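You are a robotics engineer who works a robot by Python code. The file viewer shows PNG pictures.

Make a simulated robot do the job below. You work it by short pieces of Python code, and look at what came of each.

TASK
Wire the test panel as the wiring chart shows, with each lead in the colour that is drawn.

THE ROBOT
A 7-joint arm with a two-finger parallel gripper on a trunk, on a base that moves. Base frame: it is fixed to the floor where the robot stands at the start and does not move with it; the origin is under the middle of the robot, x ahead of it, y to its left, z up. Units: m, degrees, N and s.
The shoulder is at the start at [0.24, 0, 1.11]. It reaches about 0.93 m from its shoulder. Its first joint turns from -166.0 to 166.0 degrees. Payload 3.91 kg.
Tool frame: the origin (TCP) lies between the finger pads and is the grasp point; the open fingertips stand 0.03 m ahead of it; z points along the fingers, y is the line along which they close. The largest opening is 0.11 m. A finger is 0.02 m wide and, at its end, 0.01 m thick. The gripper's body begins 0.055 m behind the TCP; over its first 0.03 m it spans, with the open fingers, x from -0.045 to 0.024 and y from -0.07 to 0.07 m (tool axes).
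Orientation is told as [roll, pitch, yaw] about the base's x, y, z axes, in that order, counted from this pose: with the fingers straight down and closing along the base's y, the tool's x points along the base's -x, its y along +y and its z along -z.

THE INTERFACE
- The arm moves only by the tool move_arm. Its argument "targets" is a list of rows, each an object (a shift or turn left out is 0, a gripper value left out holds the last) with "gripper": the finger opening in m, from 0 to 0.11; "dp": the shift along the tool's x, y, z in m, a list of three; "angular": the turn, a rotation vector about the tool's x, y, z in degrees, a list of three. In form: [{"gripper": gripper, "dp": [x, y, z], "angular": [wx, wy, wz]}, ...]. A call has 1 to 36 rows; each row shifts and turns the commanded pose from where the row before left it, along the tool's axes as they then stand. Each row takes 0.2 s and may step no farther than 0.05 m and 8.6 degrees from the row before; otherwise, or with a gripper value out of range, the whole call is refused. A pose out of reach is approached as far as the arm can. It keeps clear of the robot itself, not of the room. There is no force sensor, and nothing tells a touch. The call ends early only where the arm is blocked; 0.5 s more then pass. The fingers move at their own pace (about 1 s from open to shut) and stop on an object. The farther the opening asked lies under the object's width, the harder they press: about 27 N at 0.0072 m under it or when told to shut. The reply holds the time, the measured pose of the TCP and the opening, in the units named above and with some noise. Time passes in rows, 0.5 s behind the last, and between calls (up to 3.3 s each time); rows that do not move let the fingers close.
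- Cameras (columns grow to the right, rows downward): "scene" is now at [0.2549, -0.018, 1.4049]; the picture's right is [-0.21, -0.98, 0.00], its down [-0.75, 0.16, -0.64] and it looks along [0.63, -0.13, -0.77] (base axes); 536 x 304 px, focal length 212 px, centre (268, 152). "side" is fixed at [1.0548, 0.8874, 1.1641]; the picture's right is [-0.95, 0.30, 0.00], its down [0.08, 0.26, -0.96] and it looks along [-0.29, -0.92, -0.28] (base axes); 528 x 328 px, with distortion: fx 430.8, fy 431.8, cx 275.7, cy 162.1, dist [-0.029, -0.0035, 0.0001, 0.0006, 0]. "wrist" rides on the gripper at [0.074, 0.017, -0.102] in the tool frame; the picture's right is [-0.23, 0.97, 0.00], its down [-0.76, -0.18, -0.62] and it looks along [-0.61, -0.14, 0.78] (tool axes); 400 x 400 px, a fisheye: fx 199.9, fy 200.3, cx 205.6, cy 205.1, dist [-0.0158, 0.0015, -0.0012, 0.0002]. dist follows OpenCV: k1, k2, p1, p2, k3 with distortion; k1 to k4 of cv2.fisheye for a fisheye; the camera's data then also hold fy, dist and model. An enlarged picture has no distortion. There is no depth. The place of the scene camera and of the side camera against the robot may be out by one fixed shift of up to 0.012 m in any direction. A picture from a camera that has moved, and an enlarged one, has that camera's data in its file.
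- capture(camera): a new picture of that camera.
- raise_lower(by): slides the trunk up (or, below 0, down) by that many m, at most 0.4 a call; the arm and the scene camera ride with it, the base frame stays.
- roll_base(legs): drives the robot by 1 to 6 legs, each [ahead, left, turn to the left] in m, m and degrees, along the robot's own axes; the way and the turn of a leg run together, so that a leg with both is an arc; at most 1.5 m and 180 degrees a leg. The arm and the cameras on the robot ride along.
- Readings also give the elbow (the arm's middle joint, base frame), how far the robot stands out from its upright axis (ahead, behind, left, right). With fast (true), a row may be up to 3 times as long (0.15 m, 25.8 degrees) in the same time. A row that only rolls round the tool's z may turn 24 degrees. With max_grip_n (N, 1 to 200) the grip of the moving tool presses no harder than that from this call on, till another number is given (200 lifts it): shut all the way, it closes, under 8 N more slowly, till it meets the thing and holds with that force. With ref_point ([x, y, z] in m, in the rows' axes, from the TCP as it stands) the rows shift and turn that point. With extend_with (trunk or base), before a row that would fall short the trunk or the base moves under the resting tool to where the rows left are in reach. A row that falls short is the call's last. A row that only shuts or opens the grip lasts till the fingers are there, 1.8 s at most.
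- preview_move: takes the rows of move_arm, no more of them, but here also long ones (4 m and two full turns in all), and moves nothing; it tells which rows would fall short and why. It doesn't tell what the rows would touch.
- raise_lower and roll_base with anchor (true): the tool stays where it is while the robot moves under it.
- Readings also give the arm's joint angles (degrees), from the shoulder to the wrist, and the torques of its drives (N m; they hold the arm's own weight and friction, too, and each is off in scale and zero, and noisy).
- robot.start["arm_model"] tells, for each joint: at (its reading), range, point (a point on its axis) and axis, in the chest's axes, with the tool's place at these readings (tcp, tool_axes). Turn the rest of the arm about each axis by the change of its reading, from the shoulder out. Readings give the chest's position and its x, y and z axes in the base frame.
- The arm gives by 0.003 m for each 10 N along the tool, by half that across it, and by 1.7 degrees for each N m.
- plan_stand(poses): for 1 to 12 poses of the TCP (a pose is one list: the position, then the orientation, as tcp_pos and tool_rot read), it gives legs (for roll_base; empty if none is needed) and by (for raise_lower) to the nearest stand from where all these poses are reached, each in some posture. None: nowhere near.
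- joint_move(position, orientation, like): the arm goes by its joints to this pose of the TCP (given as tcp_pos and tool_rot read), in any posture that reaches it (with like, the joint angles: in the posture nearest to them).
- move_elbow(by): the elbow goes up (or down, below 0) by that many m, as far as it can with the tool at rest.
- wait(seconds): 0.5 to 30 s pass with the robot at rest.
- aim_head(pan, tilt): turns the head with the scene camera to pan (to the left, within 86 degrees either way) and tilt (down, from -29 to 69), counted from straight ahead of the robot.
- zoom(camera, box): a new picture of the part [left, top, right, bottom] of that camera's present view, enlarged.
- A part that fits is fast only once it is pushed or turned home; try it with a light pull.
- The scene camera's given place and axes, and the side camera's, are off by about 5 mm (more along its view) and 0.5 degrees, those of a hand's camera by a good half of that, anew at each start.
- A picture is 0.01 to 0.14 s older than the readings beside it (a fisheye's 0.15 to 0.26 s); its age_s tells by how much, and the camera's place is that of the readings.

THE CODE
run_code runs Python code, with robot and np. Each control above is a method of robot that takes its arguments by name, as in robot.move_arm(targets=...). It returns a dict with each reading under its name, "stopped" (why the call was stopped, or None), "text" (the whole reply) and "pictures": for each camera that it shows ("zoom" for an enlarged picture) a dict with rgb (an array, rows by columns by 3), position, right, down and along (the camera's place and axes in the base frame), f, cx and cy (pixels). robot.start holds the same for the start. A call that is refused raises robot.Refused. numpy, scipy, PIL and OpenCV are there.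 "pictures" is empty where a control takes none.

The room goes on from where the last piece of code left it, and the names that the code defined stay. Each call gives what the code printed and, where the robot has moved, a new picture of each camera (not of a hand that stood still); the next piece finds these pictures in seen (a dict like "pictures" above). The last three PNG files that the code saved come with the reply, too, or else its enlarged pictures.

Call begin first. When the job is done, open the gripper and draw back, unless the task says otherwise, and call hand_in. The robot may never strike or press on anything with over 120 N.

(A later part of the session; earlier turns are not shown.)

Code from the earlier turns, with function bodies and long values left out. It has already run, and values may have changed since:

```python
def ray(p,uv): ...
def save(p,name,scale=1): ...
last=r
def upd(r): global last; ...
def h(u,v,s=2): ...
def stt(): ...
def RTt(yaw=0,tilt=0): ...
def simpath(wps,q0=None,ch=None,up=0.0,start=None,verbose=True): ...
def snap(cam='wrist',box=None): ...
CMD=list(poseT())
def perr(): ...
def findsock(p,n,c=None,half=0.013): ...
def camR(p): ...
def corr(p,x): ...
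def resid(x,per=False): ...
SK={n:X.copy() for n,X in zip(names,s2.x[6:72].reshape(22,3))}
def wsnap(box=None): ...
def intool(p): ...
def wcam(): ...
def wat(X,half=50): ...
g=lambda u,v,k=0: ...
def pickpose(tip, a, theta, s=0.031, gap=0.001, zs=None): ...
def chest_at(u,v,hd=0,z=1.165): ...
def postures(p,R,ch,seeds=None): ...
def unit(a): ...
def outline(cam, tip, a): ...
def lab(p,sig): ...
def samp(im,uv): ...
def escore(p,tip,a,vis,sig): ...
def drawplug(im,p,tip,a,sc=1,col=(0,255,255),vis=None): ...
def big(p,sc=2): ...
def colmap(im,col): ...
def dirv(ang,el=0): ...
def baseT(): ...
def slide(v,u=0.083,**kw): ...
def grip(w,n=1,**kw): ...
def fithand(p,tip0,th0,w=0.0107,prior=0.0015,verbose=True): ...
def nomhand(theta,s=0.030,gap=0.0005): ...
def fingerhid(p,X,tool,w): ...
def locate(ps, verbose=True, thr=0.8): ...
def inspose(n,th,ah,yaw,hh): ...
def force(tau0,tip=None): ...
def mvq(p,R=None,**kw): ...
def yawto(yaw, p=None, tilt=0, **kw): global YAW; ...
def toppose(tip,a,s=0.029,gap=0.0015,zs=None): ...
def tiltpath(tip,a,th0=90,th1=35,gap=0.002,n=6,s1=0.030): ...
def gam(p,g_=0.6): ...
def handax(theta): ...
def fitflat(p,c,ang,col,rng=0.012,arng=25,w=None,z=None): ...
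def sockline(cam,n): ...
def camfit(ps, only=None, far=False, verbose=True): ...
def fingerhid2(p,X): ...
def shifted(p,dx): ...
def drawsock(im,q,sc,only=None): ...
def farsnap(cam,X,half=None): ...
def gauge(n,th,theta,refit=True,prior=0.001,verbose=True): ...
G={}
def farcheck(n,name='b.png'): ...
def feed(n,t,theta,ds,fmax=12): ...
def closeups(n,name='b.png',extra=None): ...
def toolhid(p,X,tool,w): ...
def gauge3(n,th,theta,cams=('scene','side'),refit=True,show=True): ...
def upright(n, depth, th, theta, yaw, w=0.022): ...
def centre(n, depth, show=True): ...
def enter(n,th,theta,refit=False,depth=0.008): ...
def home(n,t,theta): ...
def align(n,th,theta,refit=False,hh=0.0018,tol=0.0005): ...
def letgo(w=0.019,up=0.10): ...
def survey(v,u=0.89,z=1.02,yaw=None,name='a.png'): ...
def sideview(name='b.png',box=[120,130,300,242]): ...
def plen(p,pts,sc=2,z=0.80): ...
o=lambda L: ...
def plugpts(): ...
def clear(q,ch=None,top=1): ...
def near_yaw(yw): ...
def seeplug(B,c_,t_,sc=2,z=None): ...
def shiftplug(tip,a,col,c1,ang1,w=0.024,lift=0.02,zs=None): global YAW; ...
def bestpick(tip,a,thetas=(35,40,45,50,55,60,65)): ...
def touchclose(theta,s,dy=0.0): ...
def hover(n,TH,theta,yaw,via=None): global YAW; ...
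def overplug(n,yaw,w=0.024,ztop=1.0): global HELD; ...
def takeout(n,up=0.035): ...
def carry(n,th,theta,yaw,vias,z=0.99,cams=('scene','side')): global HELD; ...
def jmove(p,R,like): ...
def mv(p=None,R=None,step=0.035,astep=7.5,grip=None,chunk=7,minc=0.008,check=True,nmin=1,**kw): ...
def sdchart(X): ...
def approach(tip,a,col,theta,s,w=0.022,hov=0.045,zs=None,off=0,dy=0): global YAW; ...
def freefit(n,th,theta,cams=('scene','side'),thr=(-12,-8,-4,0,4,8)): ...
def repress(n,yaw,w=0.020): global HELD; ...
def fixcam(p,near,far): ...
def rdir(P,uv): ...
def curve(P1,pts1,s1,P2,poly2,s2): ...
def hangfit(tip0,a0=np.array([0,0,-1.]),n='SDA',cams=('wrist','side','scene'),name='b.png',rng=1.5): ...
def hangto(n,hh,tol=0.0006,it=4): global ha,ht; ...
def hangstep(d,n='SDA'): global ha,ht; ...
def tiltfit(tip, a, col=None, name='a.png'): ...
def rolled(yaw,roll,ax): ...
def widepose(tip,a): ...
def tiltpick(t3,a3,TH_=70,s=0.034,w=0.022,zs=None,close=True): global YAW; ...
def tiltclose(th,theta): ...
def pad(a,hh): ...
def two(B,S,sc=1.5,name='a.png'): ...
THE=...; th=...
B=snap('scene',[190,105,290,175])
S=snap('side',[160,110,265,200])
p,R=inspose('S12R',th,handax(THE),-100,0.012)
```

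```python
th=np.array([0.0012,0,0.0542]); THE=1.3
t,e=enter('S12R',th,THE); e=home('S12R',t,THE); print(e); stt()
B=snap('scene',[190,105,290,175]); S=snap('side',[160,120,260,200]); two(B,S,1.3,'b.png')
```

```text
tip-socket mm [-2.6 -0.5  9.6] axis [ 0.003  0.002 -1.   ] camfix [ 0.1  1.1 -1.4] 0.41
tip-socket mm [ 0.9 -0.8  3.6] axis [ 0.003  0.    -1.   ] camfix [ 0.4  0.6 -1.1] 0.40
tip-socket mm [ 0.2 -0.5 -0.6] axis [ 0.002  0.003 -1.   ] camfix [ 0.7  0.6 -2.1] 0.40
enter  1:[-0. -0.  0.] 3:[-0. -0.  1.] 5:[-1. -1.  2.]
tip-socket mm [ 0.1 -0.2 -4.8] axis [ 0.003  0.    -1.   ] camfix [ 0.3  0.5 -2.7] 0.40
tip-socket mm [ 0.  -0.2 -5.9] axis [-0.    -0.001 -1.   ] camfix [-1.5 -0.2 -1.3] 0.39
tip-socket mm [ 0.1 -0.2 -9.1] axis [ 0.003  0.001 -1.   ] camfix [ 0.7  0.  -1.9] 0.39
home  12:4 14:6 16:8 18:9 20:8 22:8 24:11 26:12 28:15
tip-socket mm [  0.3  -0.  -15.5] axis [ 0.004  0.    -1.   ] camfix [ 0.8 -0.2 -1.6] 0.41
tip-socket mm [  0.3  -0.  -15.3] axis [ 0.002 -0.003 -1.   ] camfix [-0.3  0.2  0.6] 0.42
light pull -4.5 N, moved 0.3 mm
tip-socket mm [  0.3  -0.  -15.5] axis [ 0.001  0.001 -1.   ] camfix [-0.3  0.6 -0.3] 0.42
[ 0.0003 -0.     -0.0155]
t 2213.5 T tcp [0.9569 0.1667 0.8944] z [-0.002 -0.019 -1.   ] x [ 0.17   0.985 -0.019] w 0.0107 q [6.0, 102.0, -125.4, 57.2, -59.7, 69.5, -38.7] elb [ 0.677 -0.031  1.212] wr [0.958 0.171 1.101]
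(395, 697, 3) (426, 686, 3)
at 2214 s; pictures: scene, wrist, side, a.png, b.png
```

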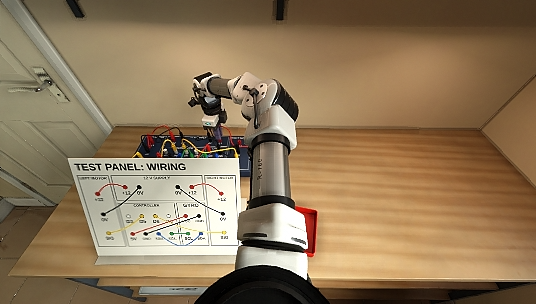

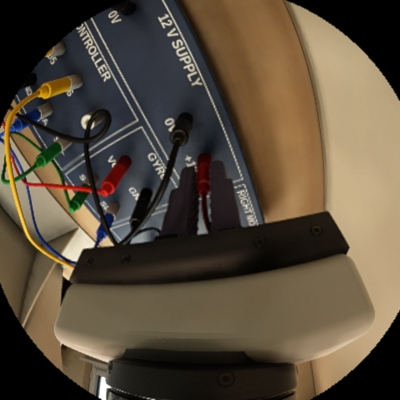

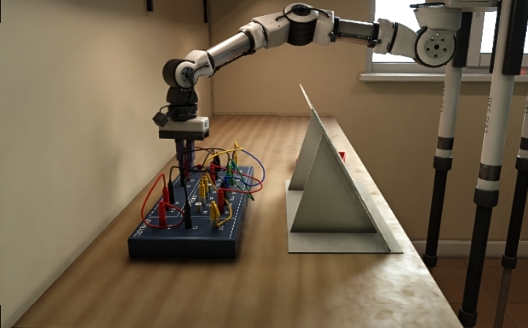

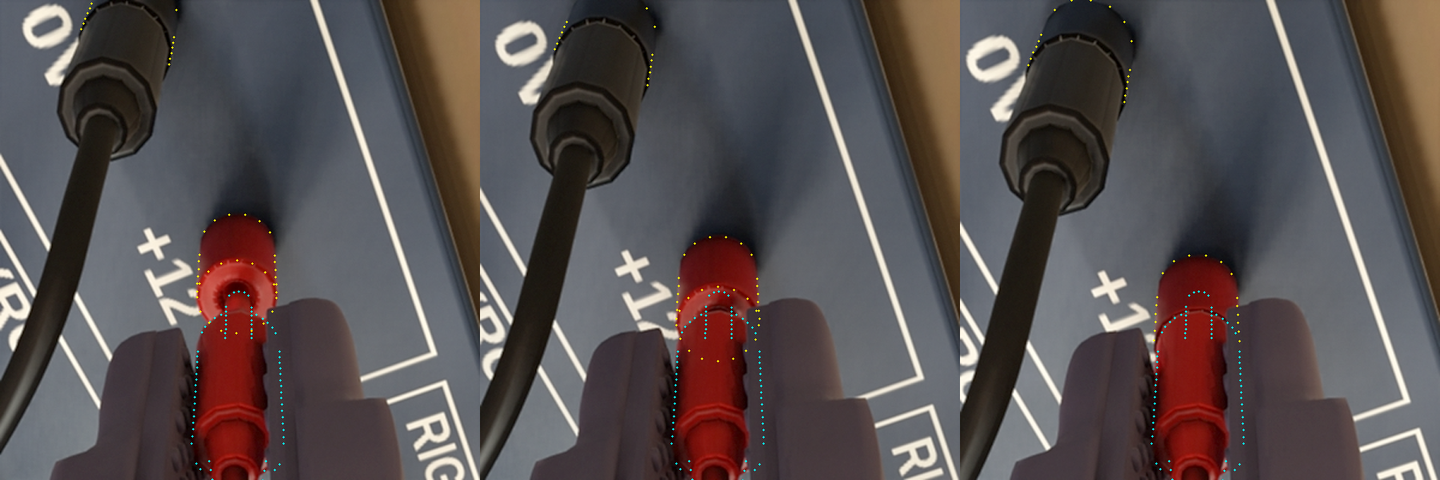

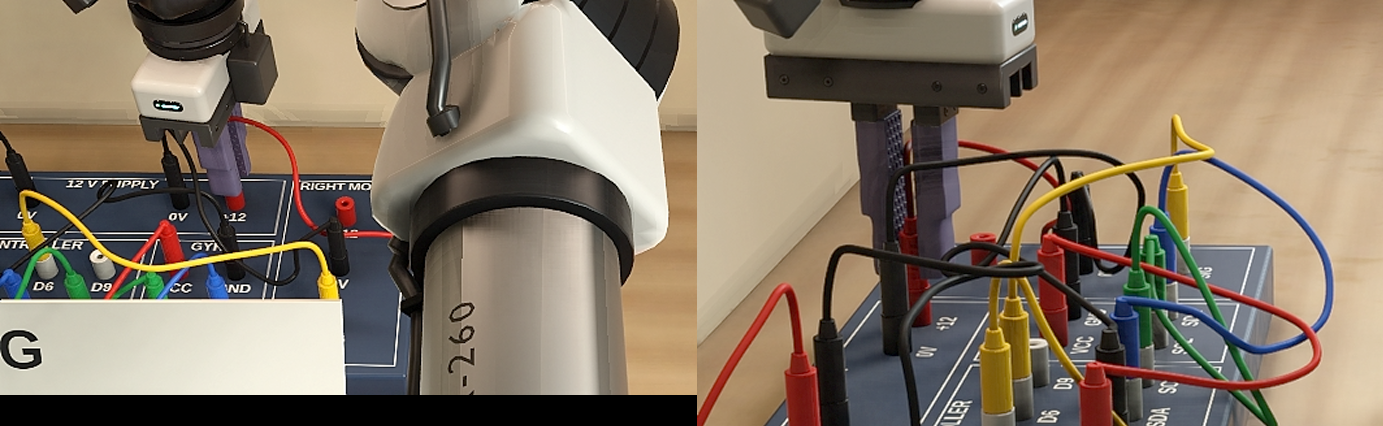

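```python
letgo(0.021,0.11); yawto(-120,[0.92,0.04,1.02]); yawto(-270,[0.91,-0.08,1.02]); mv([0.92,-0.10,1.02],RTt(-270,30),step=0.02); upd(robot.wait(seconds=0.6)); stt()
B=snap('scene',[200,110,300,180]); S=snap('side',[160,130,260,205]); two(B,S,1.5,'a.png')
```

```text
0.0206
t 2225.5 T tcp [ 0.92   -0.1015  1.0187] z [-0.001  0.498 -0.867] x [ 0.002 -0.867 -0.498] w 0.0206 q [52.3, 98.2, -96.4, 71.5, -51.2, 78.0, 104.2] elb [ 0.571 -0.284  1.211] wr [ 0.921 -0.205  1.196]
(456, 804, 3) (492, 792, 3)
at 2225 s; pictures: scene, wrist, side, a.png
```

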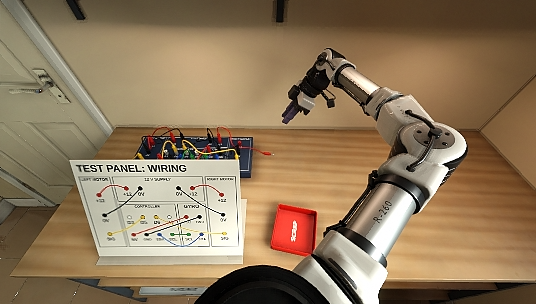

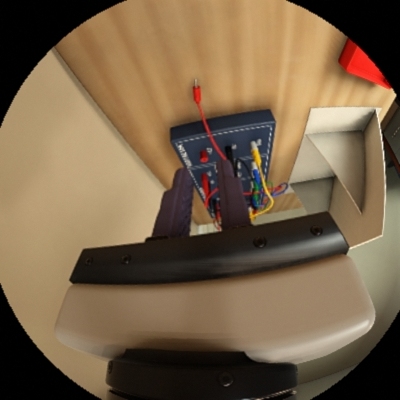

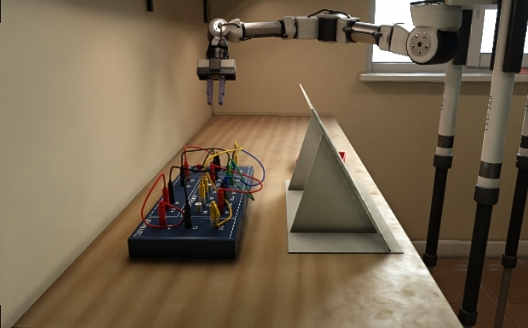

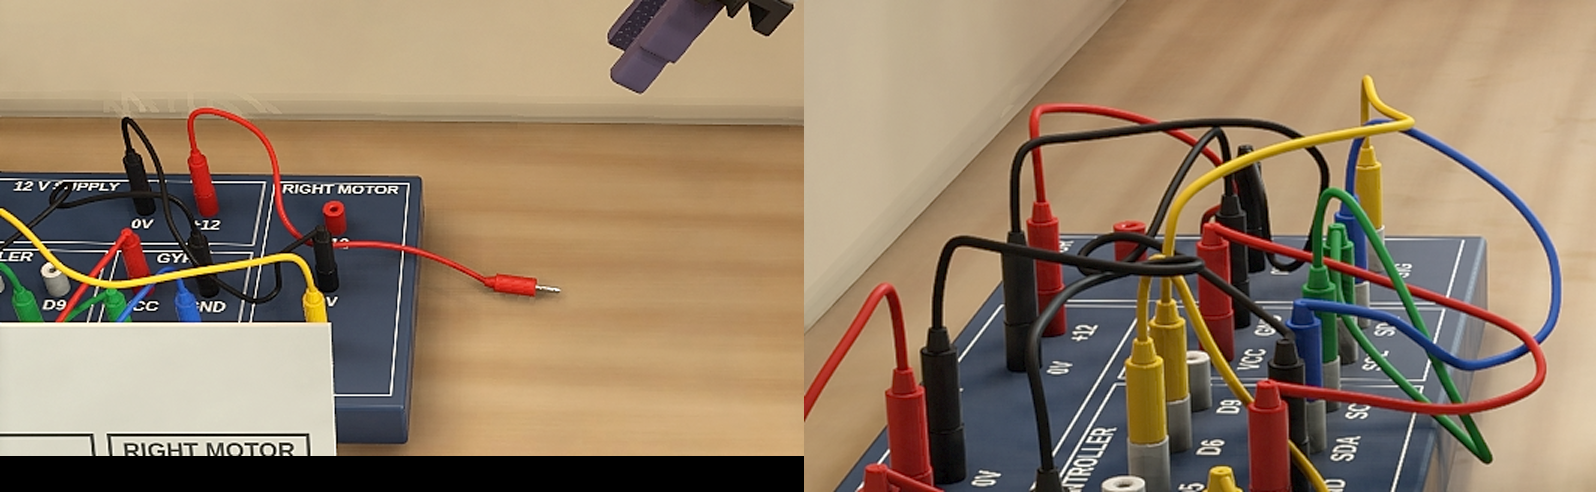

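```python
tip,a=seeplug(B,(515,285),(559,290),sc=1.5)
tip=tip+[0.002,-0.009,0]
t3,a3=tiltfit(tip,a)
for th_ in (58,62,66,70):
    pp,Rp,yw=pickpose(t3,a3,th_,s=0.036)
    r=simpath([(pp+[0,0,0.12],RTt(-272,0)),(pp+[0,0,0.06],Rp),(pp,Rp)],verbose=False,up=0); print(th_,round(yw),[(x[0],round(x[2])) for x in r],r[-1][3].round(0))
A=wat(t3-0.025*a3,40); o1,d1=ray(B,h(559,290,1.5)); o2,d2=ray(B,h(497,283,1.5)); n1=unit(np.cross(d1,d2)); n2=unit(np.cross(t3-A['position'],a3))
ax=unit(np.cross(n1,n2)); ax*=np.sign(ax@a3); print('tilt',np.degrees(np.arcsin(-ax[2])),'heading',np.degrees(np.arctan2(ax[1],ax[0])))
```

```text
plug at [ 0.9235 -0.0206  0.804 ] heading -99
tiltfit 0.40 [ 0.9199 -0.0553  0.804 ] heading -98.7 tilt 0.0
58 -279 [((0.088, 'wall', 'body'), 34), ((0.025, 'plugs', 'body'), 17), ((0.012, 'plugs', 'neck'), 15)] [  13.   97. -132.   63.  -82.   83.  145.]
62 -279 [((0.088, 'wall', 'body'), 34), ((0.029, 'plugs', 'body'), 19), ((0.018, 'plugs', 'neck'), 16)] [  15.   98. -131.   65.  -81.   80.  145.]
66 -279 [((0.088, 'wall', 'body'), 34), ((0.034, 'plugs', 'body'), 20), ((0.024, 'panel', 'body'), 18)] [  18.   98. -129.   67.  -80.   77.  144.]
70 -279 [((0.089, 'wall', 'body'), 34), ((0.039, 'plugs', 'body'), 22), ((0.029, 'panel', 'body'), 19)] [  20.   98. -128.   69.  -80.   75.  143.]
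tilt -0.010758282205274996 heading -98.7335380988883
at 2225 s; pictures: a.png
```

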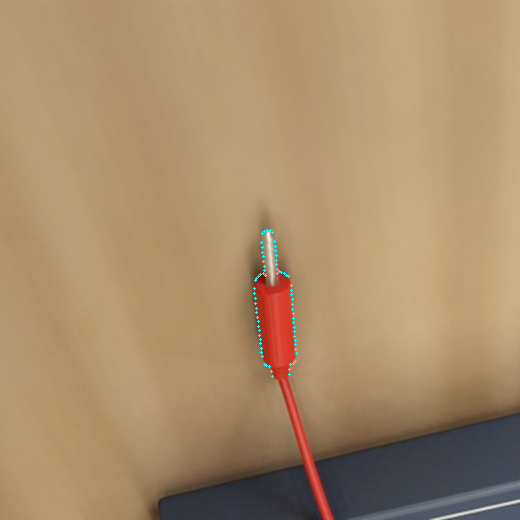

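```python
THE=63; S_=0.037
pp,Rp,yw=pickpose(t3,a3,THE,s=S_)
mv([0.92,-0.06,0.99],RTt(-273,5),step=0.02); yawto(-278,pp+[0,0,0.11],tilt=-15,step=0.02)
tip,a,ok=approach(t3,a3,'r',THE,S_,w=0.022); print(ok); stt(); print(clear(last['joint angles'],top=3))
```

```text
fitflat edge 0.35 tip [ 0.9195 -0.0585  0.804 ] ang -99.1
fitflat edge 0.35 tip [ 0.9184 -0.0588  0.804 ] ang -99.4
force [-1.  -0.5  3.5] (array([-1.6, -2.8, -0.4]), array([-0.18,  0.12,  0.37]))
fitflat edge 0.34 tip [ 0.919  -0.0583  0.804 ] ang -99.1
grasp point off mm [-3.8 -1.4 -0.6] deg 0.3
True
t 2232.2 T tcp [ 0.9237 -0.0204  0.8309] z [-0.073 -0.451 -0.889] x [-0.139 -0.878  0.457] w 0.022 q [17.1, 97.1, -128.6, 66.2, -82.9, 80.4, 144.7] elb [ 0.675 -0.102  1.185] wr [0.939 0.074 1.014]
[(0.022, 'panel', 'body'), (0.022, 'plugs', 'neck'), (0.025, 'plugs', 'body')]
at 2232 s; pictures: scene, wrist, side, a.png
```

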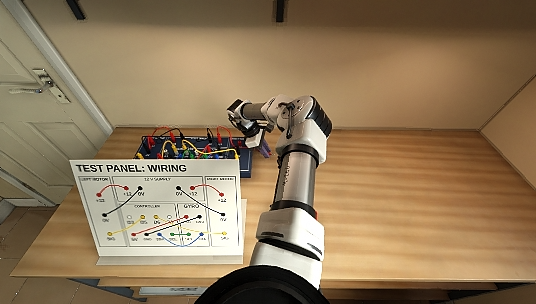

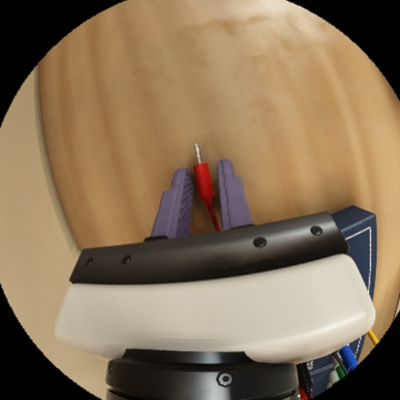

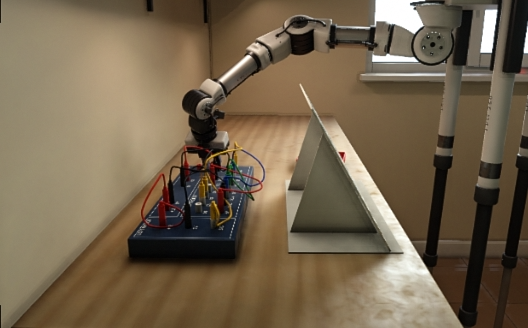

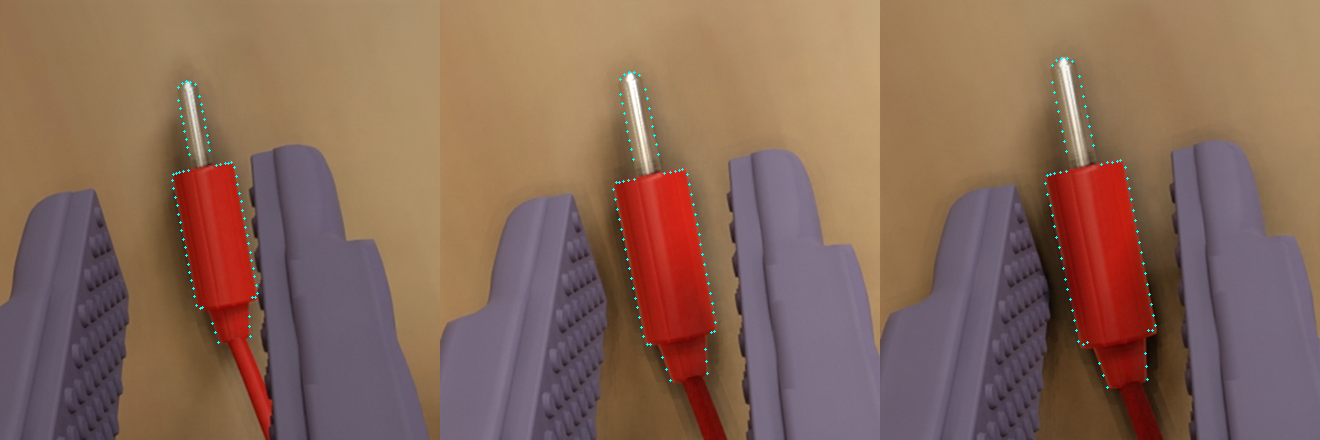

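```python
mvq(CMD[0]+[0,0,0.004]); mvq(CMD[0]-a*0.0035); mvq(CMD[0]-[0,0,0.003]); print(perr())
A=wat(tip-0.025*a,40); t2,a2=fitflat(A,tip-0.029*a,np.degrees(np.arctan2(a[1],a[0])),'r',w=last['width'],rng=0.009)
d=A['tool'][1].T@(t2-(S_-0.003)*a2-A['tool'][0])-(nomhand(THE,S_)-(S_-0.003)*handax(THE)); print((d*1e3).round(1)); G['dy']=d[1]
if abs(d@handax(THE))<0.0025:
    TH=touchclose(THE,S_,G['dy']); stt()
```

```text
(array([ 0. , -3.2, -0.9]), array([-0.08,  0.1 ,  0.37]))
fitflat edge 0.33 tip [ 0.9193 -0.0577  0.804 ] ang -99.0
[-1.6  0.1  1. ]
touch  0.0 2.3 w 0.0109 0.0109
fithand 0.345 [ 0.68 -0.26 -1.38  0.01  0.02] tip [0.0253 0.     0.0437] theta 60.2
fithand 0.414 [ 0.67 -0.39 -0.77 -0.03 -0.19] tip [ 0.0255 -0.0002  0.0432] theta 61.5
w 0.0109
TH [0.0259 0.     0.0421] slide mm 0.4
t 2238.7 T tcp [ 0.9266 -0.016   0.8789] z [-0.071 -0.45  -0.89 ] x [-0.139 -0.879  0.456] w 0.0109 q [14.9, 105.3, -134.3, 68.7, -73.5, 78.7, 143.0] elb [ 0.667 -0.089  1.234] wr [0.942 0.077 1.062]
at 2239 s; pictures: scene, wrist, side, c.png
```

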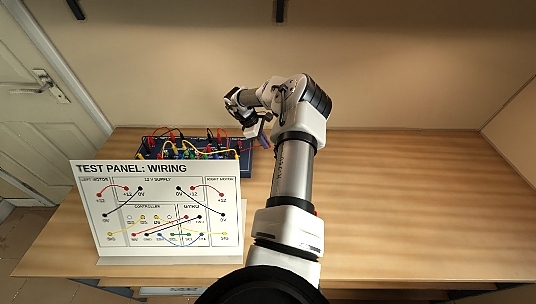

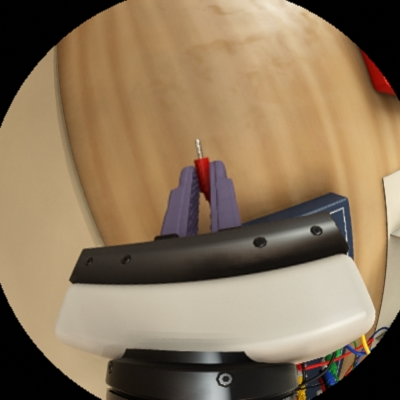

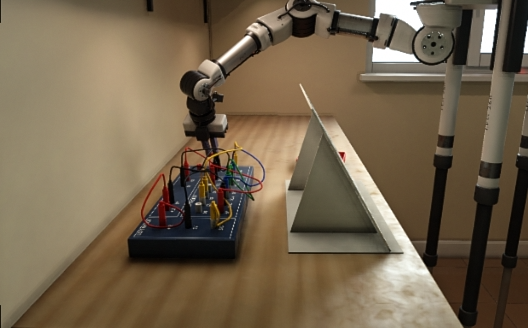

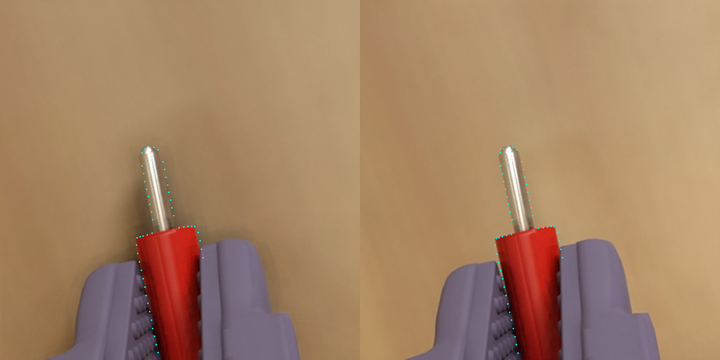

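```python
THE=62.3; HELD=None; TH=np.array([0.0257,0,0.0432])
mv([0.93,-0.012,0.92],RTt(-276,0),step=0.015); YAW=-276
mv([0.941,0.0,0.925],RTt(-270,THE),step=0.015,astep=6); YAW=-270; upd(robot.wait(seconds=0.6)); stt(); print(clear(last['joint angles'],top=3))
B=snap('scene',[200,105,300,175]); S=snap('side',[160,110,270,200]); two(B,S)
```

```text
t 2243.5 T tcp [ 0.9393 -0.0016  0.9239] z [-0.005  0.884 -0.468] x [ 0.001 -0.468 -0.884] w 0.0109 q [45.9, 75.7, -91.1, 61.3, -39.0, 72.5, 90.6] elb [ 0.588 -0.246  1.075] wr [ 0.941 -0.184  1.019]
[(0.075, 'wall', 'body'), (0.084, 'table', 'cam'), (0.128, 'plugs', 'body')]
(456, 804, 3) (492, 792, 3)
at 2244 s; pictures: scene, wrist, side, a.png
```

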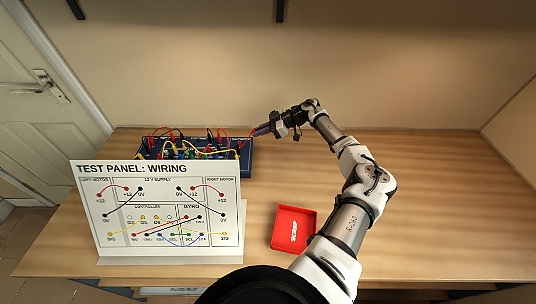

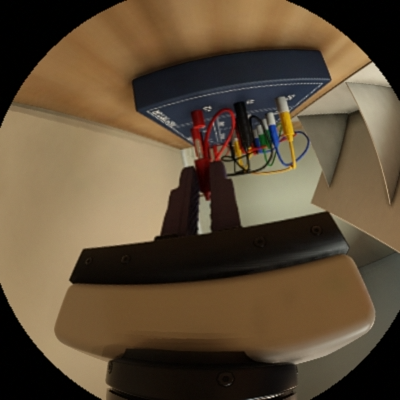

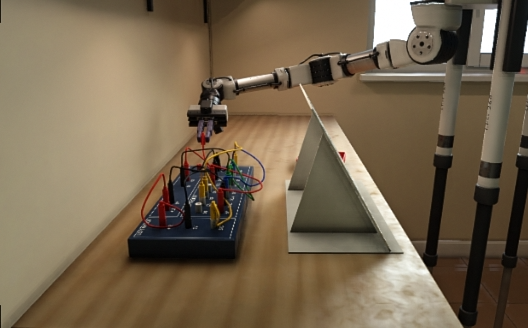

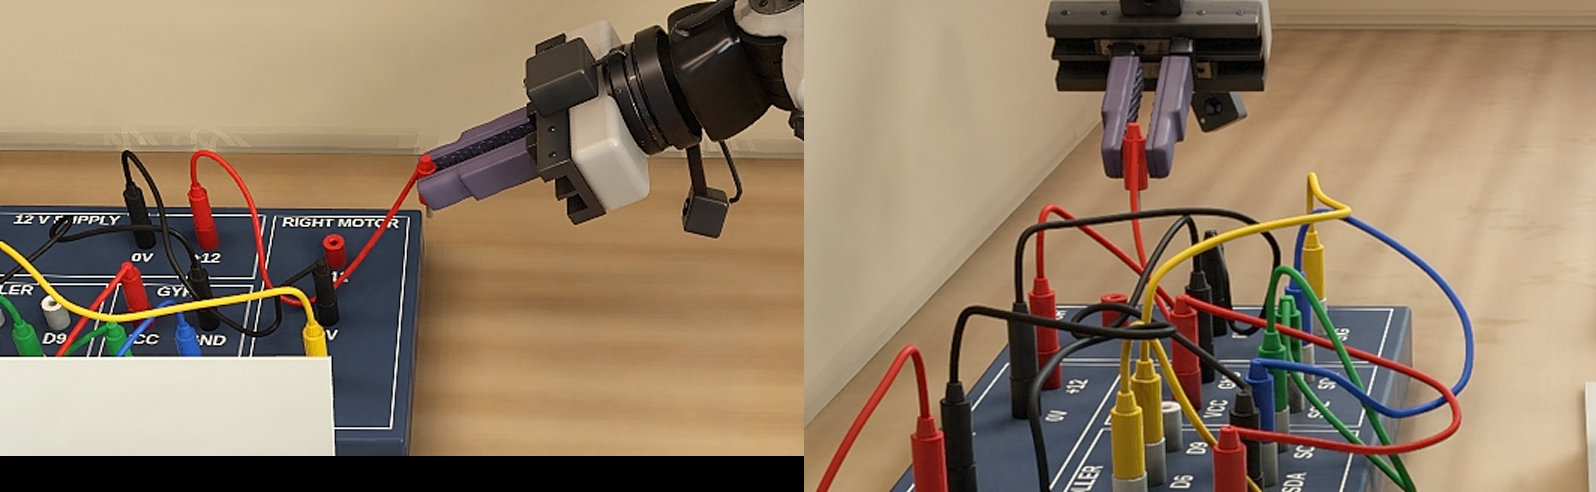

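```python
pi,Ri=inspose('R12',TH,handax(THE),-270,0.012)
mv(pi+[0.002,-0.02,0.008],Ri,step=0.012); mv(pi,Ri,step=0.008); upd(robot.wait(seconds=0.5)); stt(); print(clear(last['joint angles'],top=3))
e,t,a,im=gauge4('R12',TH,THE,['R12','D9','D3'])
print('3-view tip in hand',G['Rt'].T@(G['tipw']-G['Pt']),'theta %.1f'%np.degrees(np.arcsin((G['Rt'].T@G['axw'])[0])))
B=snap('scene',[210,115,280,165]); S=snap('side',[165,120,255,195]); two(B,S,1.2)
```

```text
t 2246.3 T tcp [0.9404 0.0556 0.9077] z [-0.005  0.884 -0.468] x [ 0.    -0.468 -0.884] w 0.0109 q [42.5, 74.3, -92.1, 63.9, -40.1, 66.4, 92.7] elb [ 0.599 -0.233  1.066] wr [ 0.942 -0.128  1.004]
[(0.069, 'table', 'cam'), (0.07, 'plugs', 'body'), (0.074, 'wall', 'body')]
tip-socket mm [-1.4 -5.1  7.5] axis [-0.003 -0.004 -1.   ] camfix [-0.8 -1.2 -2.7] 0.37
scene [-2.4 -6.6 -0.4] 0.43
side [-1.4  3.2 -7.3] 0.39
  3-view [-1.4 -4.   7. ] axis [-0.003 -0.018 -1.   ] bias [-0.   1.  -0.4  0.4] [('scene', 20), ('side', 72)]
3-view tip in hand [ 0.0256 -0.      0.0443] theta 63.1
(365, 643, 3) (394, 634, 3)
at 2247 s; pictures: scene, wrist, side, b.png, a.png
```

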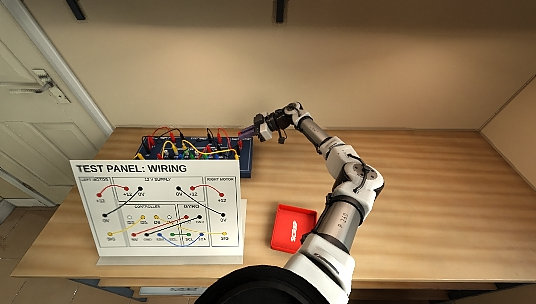

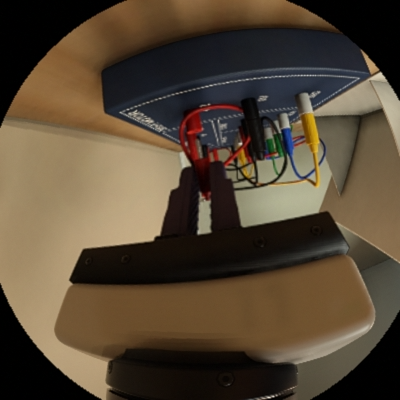

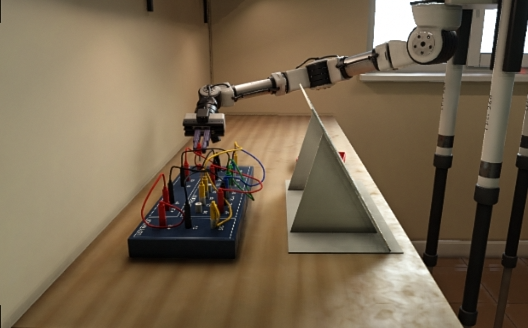

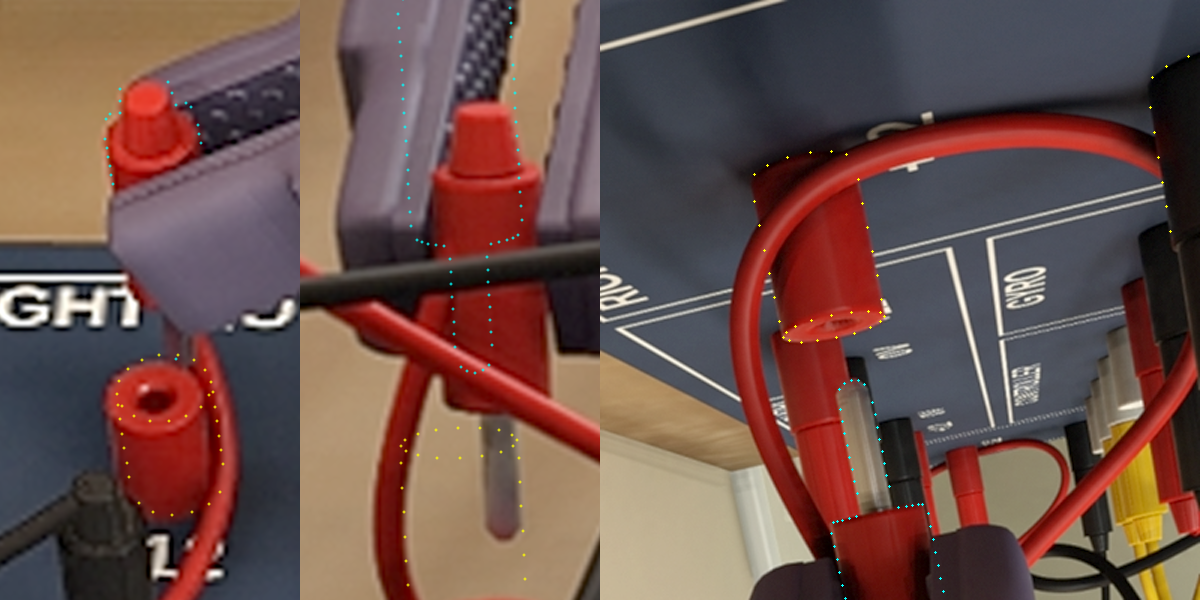

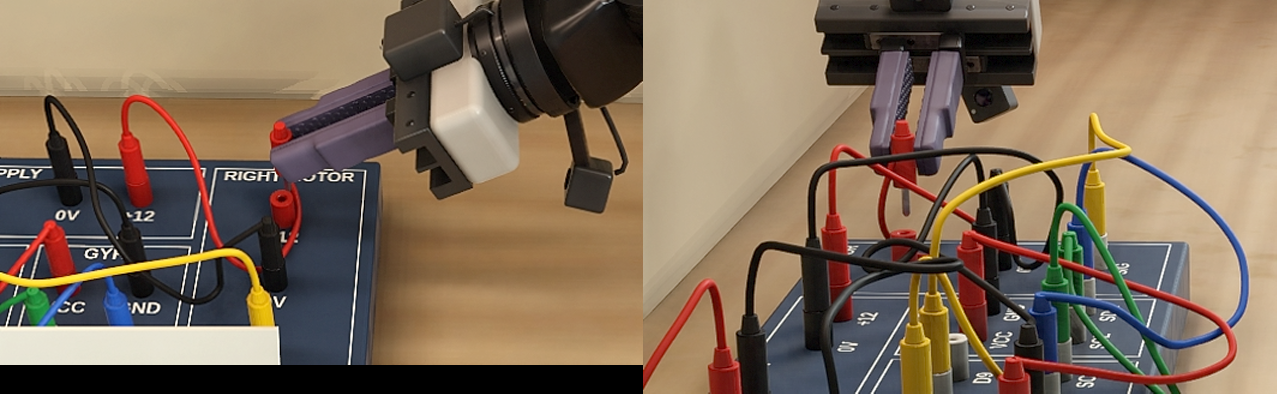

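```python
mv(pi+[0,-0.02,0.03],Ri,step=0.012); mv(pi+[0,-0.01,0.085],Ri,step=0.015); mv(pi+[0,0.022,0.085],Ri,step=0.012); upd(robot.wait(seconds=1.0)); stt()
B=snap('scene',[200,95,290,165]); S=snap('side',[155,95,265,195]); two(B,S,1.3)
```

```text
t 2251.3 T tcp [0.9399 0.0779 0.9939] z [-0.005  0.882 -0.471] x [-0.    -0.471 -0.882] w 0.0109 q [43.0, 81.3, -89.7, 70.7, -38.2, 64.8, 101.3] elb [ 0.606 -0.241  1.111] wr [ 0.941 -0.105  1.089]
(395, 697, 3) (426, 686, 3)
at 2251 s; pictures: scene, wrist, side, a.png
```

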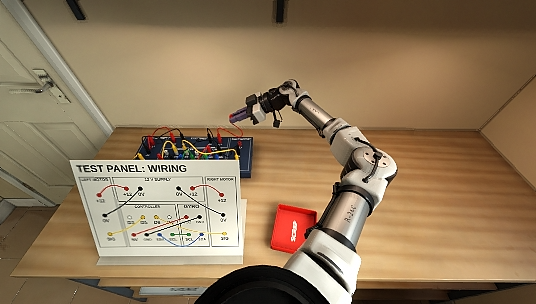

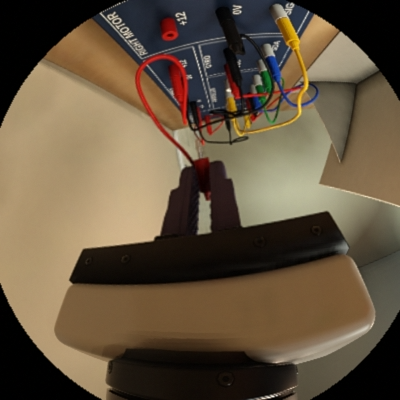

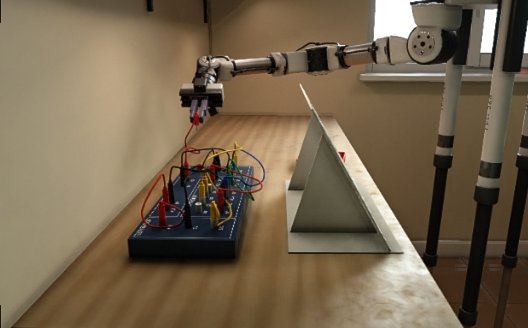

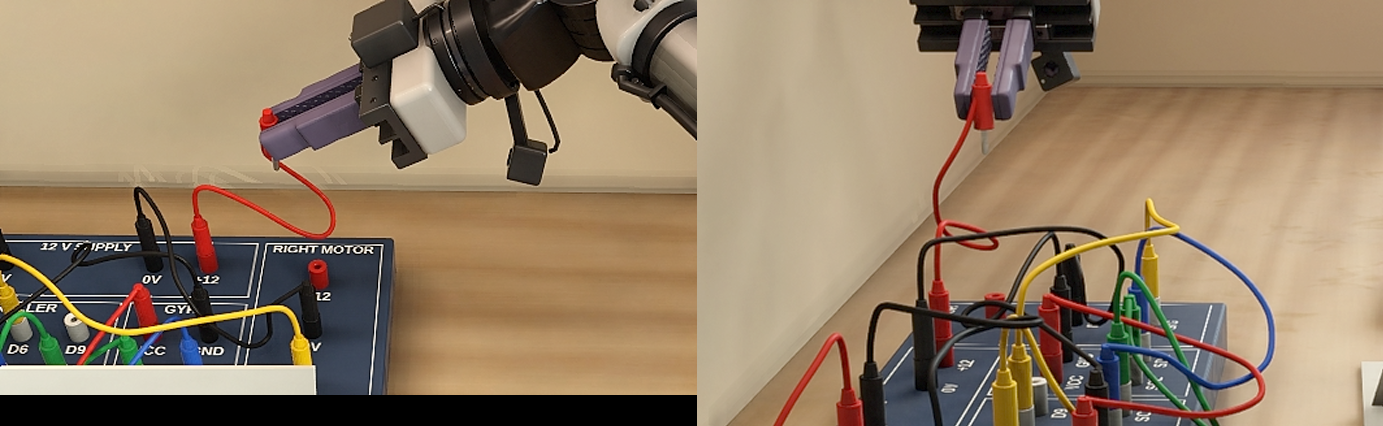

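```python
mv(pi+[0.028,0.012,0.075],Ri,step=0.012); mv(pi+[0.03,0.005,0.04],Ri,step=0.01); upd(robot.wait(seconds=0.8)); stt(); print(clear(last['joint angles'],top=2))
B=snap('scene',[200,95,290,165]); S=snap('side',[155,105,255,195]); two(B,S,1.3)
```

```text
t 2254.3 T tcp [0.9707 0.0605 0.9469] z [-0.007  0.882 -0.471] x [ 0.001 -0.471 -0.882] w 0.0109 q [37.2, 77.8, -89.5, 56.6, -37.9, 70.0, 93.6] elb [ 0.623 -0.207  1.091] wr [ 0.972 -0.121  1.043]
[(0.044, 'wall', 'body'), (0.083, 'plugs', 'body')]
(395, 697, 3) (426, 686, 3)
at 2254 s; pictures: scene, wrist, side, a.png
```

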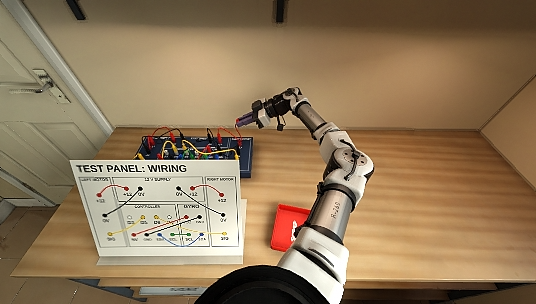

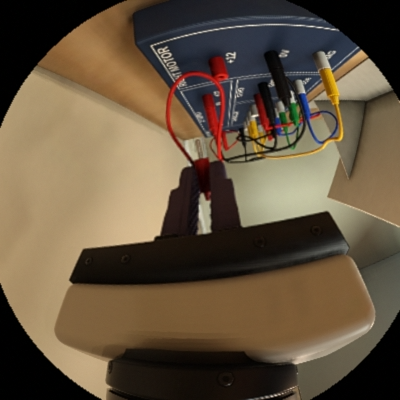

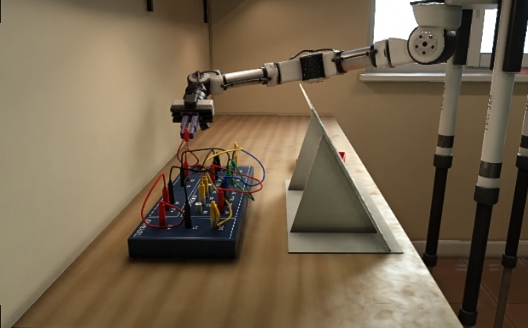

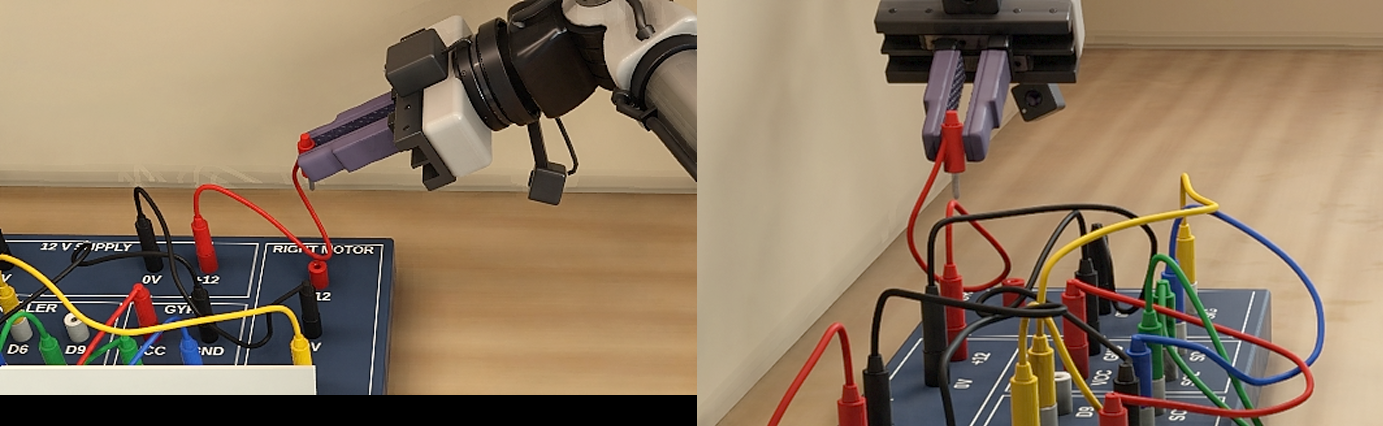

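```python
mv(pi+[0.036,0.008,0.03],Ri,step=0.01); mv(pi+[0.036,0.008,0.0],Ri,step=0.008); upd(robot.wait(seconds=0.6))
A1=wsnap([130,60,290,220])
mv(pi+[0.015,0.006,-0.002],Ri,step=0.006); mv(pi+[0.001,0.003,0],Ri,step=0.006); upd(robot.wait(seconds=0.6)); stt(); print(clear(last['joint angles'],top=2))
A2=wsnap([130,60,290,220]); save(np.hstack([gam(big(A1,1.4),0.7),gam(big(A2,1.4),0.7)]),'c.png')
B=snap('scene',[210,115,280,165]); S=snap('side',[165,120,255,195]); two(B,S,1.2)
```

```text
t 2259.7 T tcp [0.9401 0.0578 0.9103] z [-0.003  0.884 -0.468] x [ 0.    -0.468 -0.884] w 0.0109 q [42.4, 74.4, -92.2, 64.2, -40.0, 66.0, 93.0] elb [ 0.599 -0.227  1.066] wr [ 0.942 -0.125  1.005]
[(0.068, 'plugs', 'body'), (0.07, 'table', 'cam')]
(365, 643, 3) (394, 634, 3)
at 2260 s; pictures: scene, wrist, side, c.png, a.png
```

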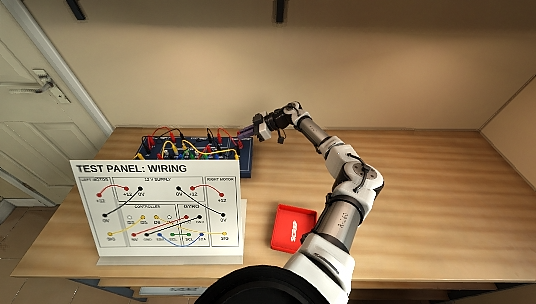

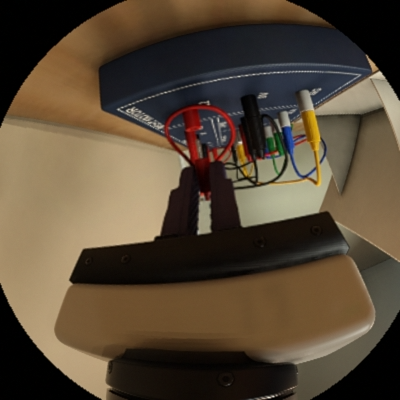

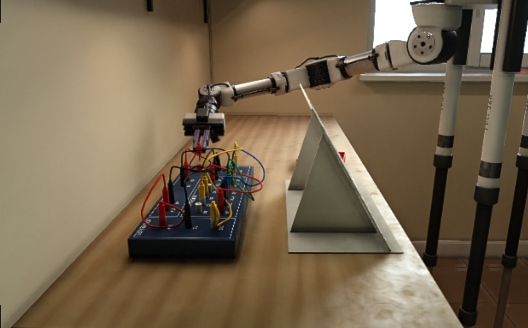

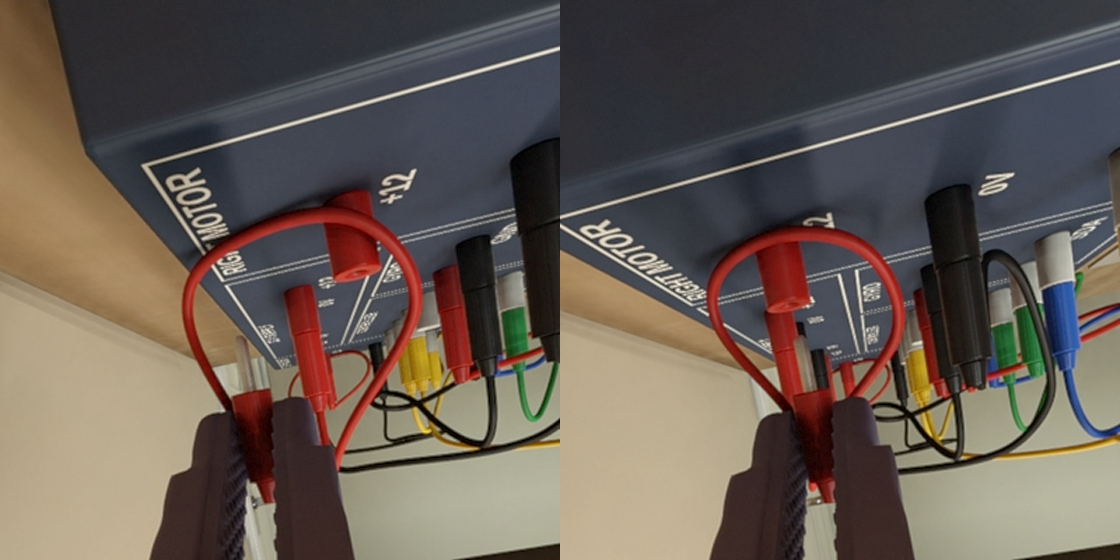

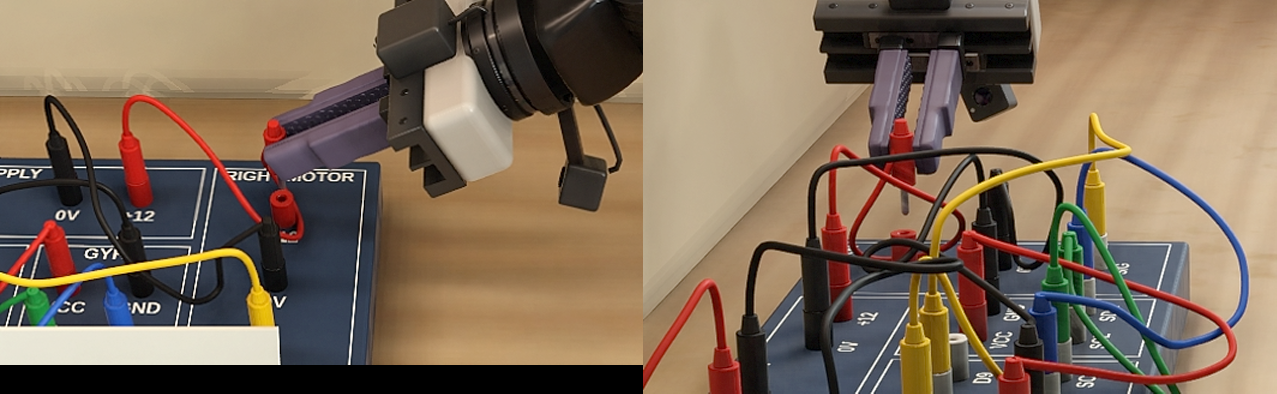

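```python
TH=np.array([0.0256,0,0.0443]); THE=62.5
t,e=enter('R12',TH,THE); print(e)
```

```text
tip-socket mm [-1.4 -0.8  8.5] axis [-0.003 -0.008 -1.   ] camfix [-2.2 -2.1 -2.2] 0.37
tip-socket mm [ 0.8 -0.1  1.7] axis [-0.002 -0.008 -1.   ] camfix [ 0.9 -1.7 -1.5] 0.35
tip-socket mm [ 0.1 -0.1  1.6] axis [-0.003 -0.007 -1.   ] camfix [ 0.4 -2.3 -2.5] 0.35
enter  1:[-0. -0.  1.] 3:[0. 1. 0.] 5:[1. 3. 1.]
tip-socket mm [-0.1  0.9 -4.8] axis [-0.001 -0.001 -1.   ] camfix [-1.  -2.4 -3.2] 0.33
tip-socket mm [-0.2  0.8 -7.8] axis [-0.001 -0.001 -1.   ] camfix [-0.5 -1.6 -3. ] 0.32
[-0.0002  0.0008 -0.0078]
at 2267 s; pictures: scene, wrist, side, a.png
```

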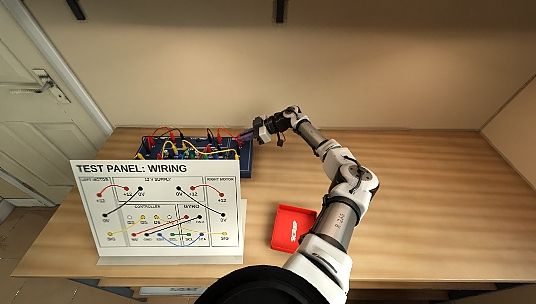

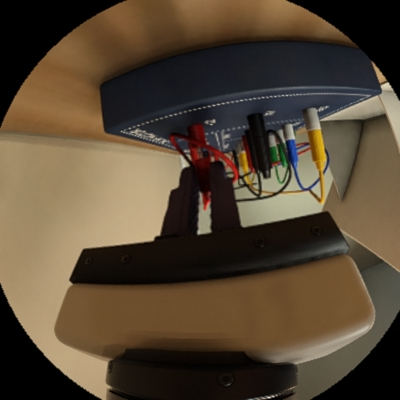

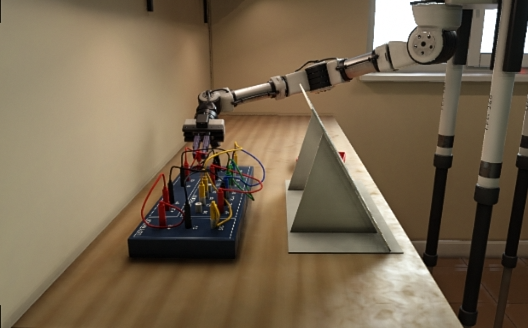

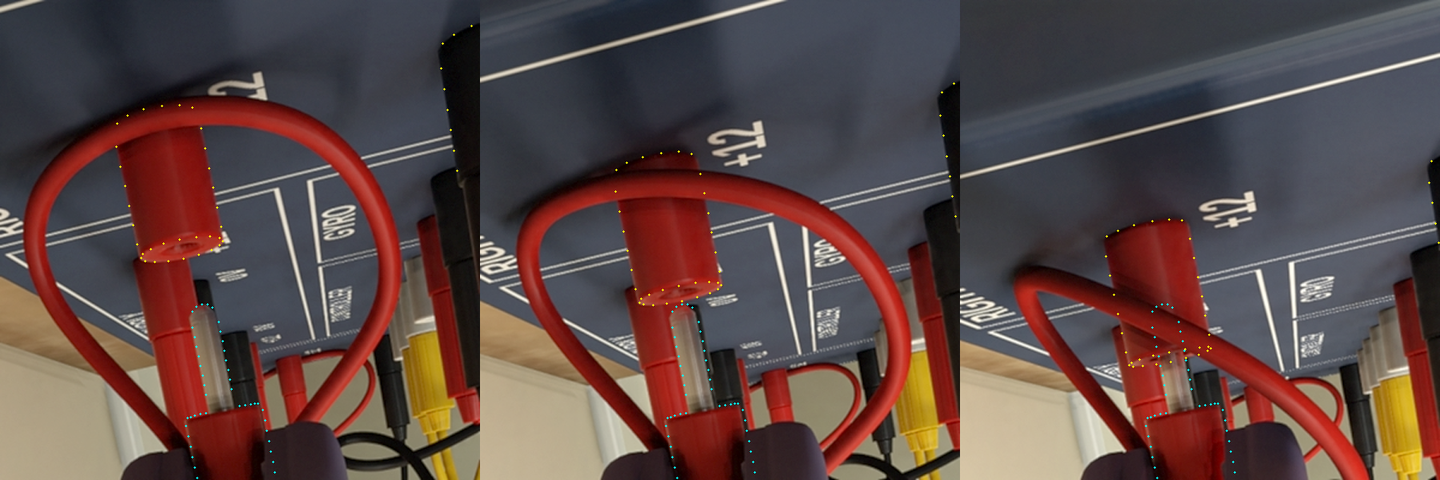

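```python
B=farsnap('scene',SK['R12']+[0,0,0.01]); S=farsnap('side',SK['R12']+[0,0,0.01]); two(B,S,1.5)
A=wsnap([150,100,270,220]); save(gam(big(A,2),0.7),'b.png')
```

```text
(456, 804, 3) (492, 792, 3)
at 2267 s; pictures: a.png, b.png
```

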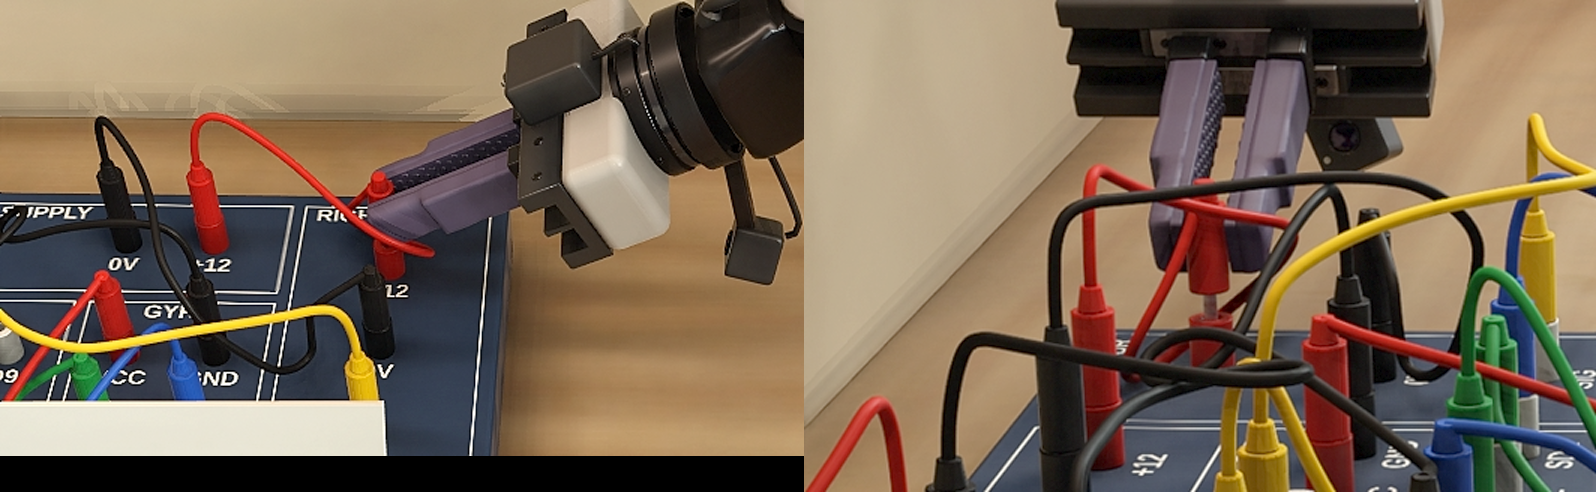

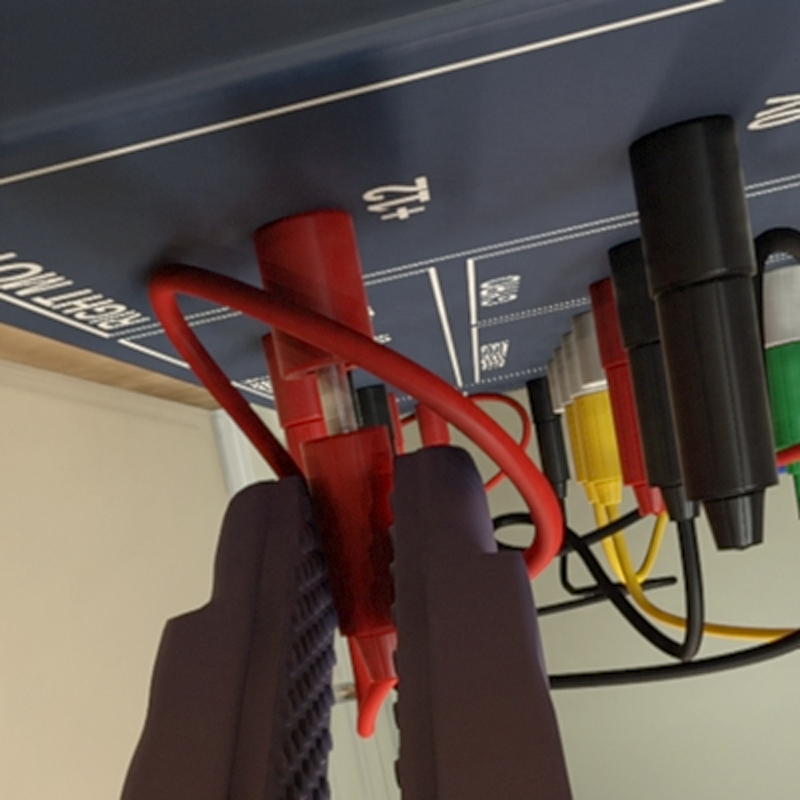

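```python
e=home('R12',t,THE); print(e)
B=farsnap('scene',SK['R12']+[0,0,0.01]); S=farsnap('side',SK['R12']+[0,0,0.01]); two(B,S,1.3,'b.png')
```

```text
home  10:3 12:4 14:6 16:8 18:7 20:7 22:8 24:10 26:15
tip-socket mm [ -0.    1.2 -16.5] axis [ 0.004  0.017 -1.   ] camfix [-0.1 -0.9 -2.6] 0.34
tip-socket mm [ -0.1   1.1 -16.5] axis [-0.003 -0.008 -1.   ] camfix [-0.7 -1.1 -2.3] 0.34
light pull -0.6 N, moved 0.0 mm
tip-socket mm [ -0.2   0.5 -16.4] axis [-0.     0.001 -1.   ] camfix [-1.3 -1.4 -1.4] 0.34
[-0.0002  0.0005 -0.0164]
(395, 697, 3) (426, 686, 3)
at 2275 s; pictures: scene, wrist, side, a.png, b.png
```

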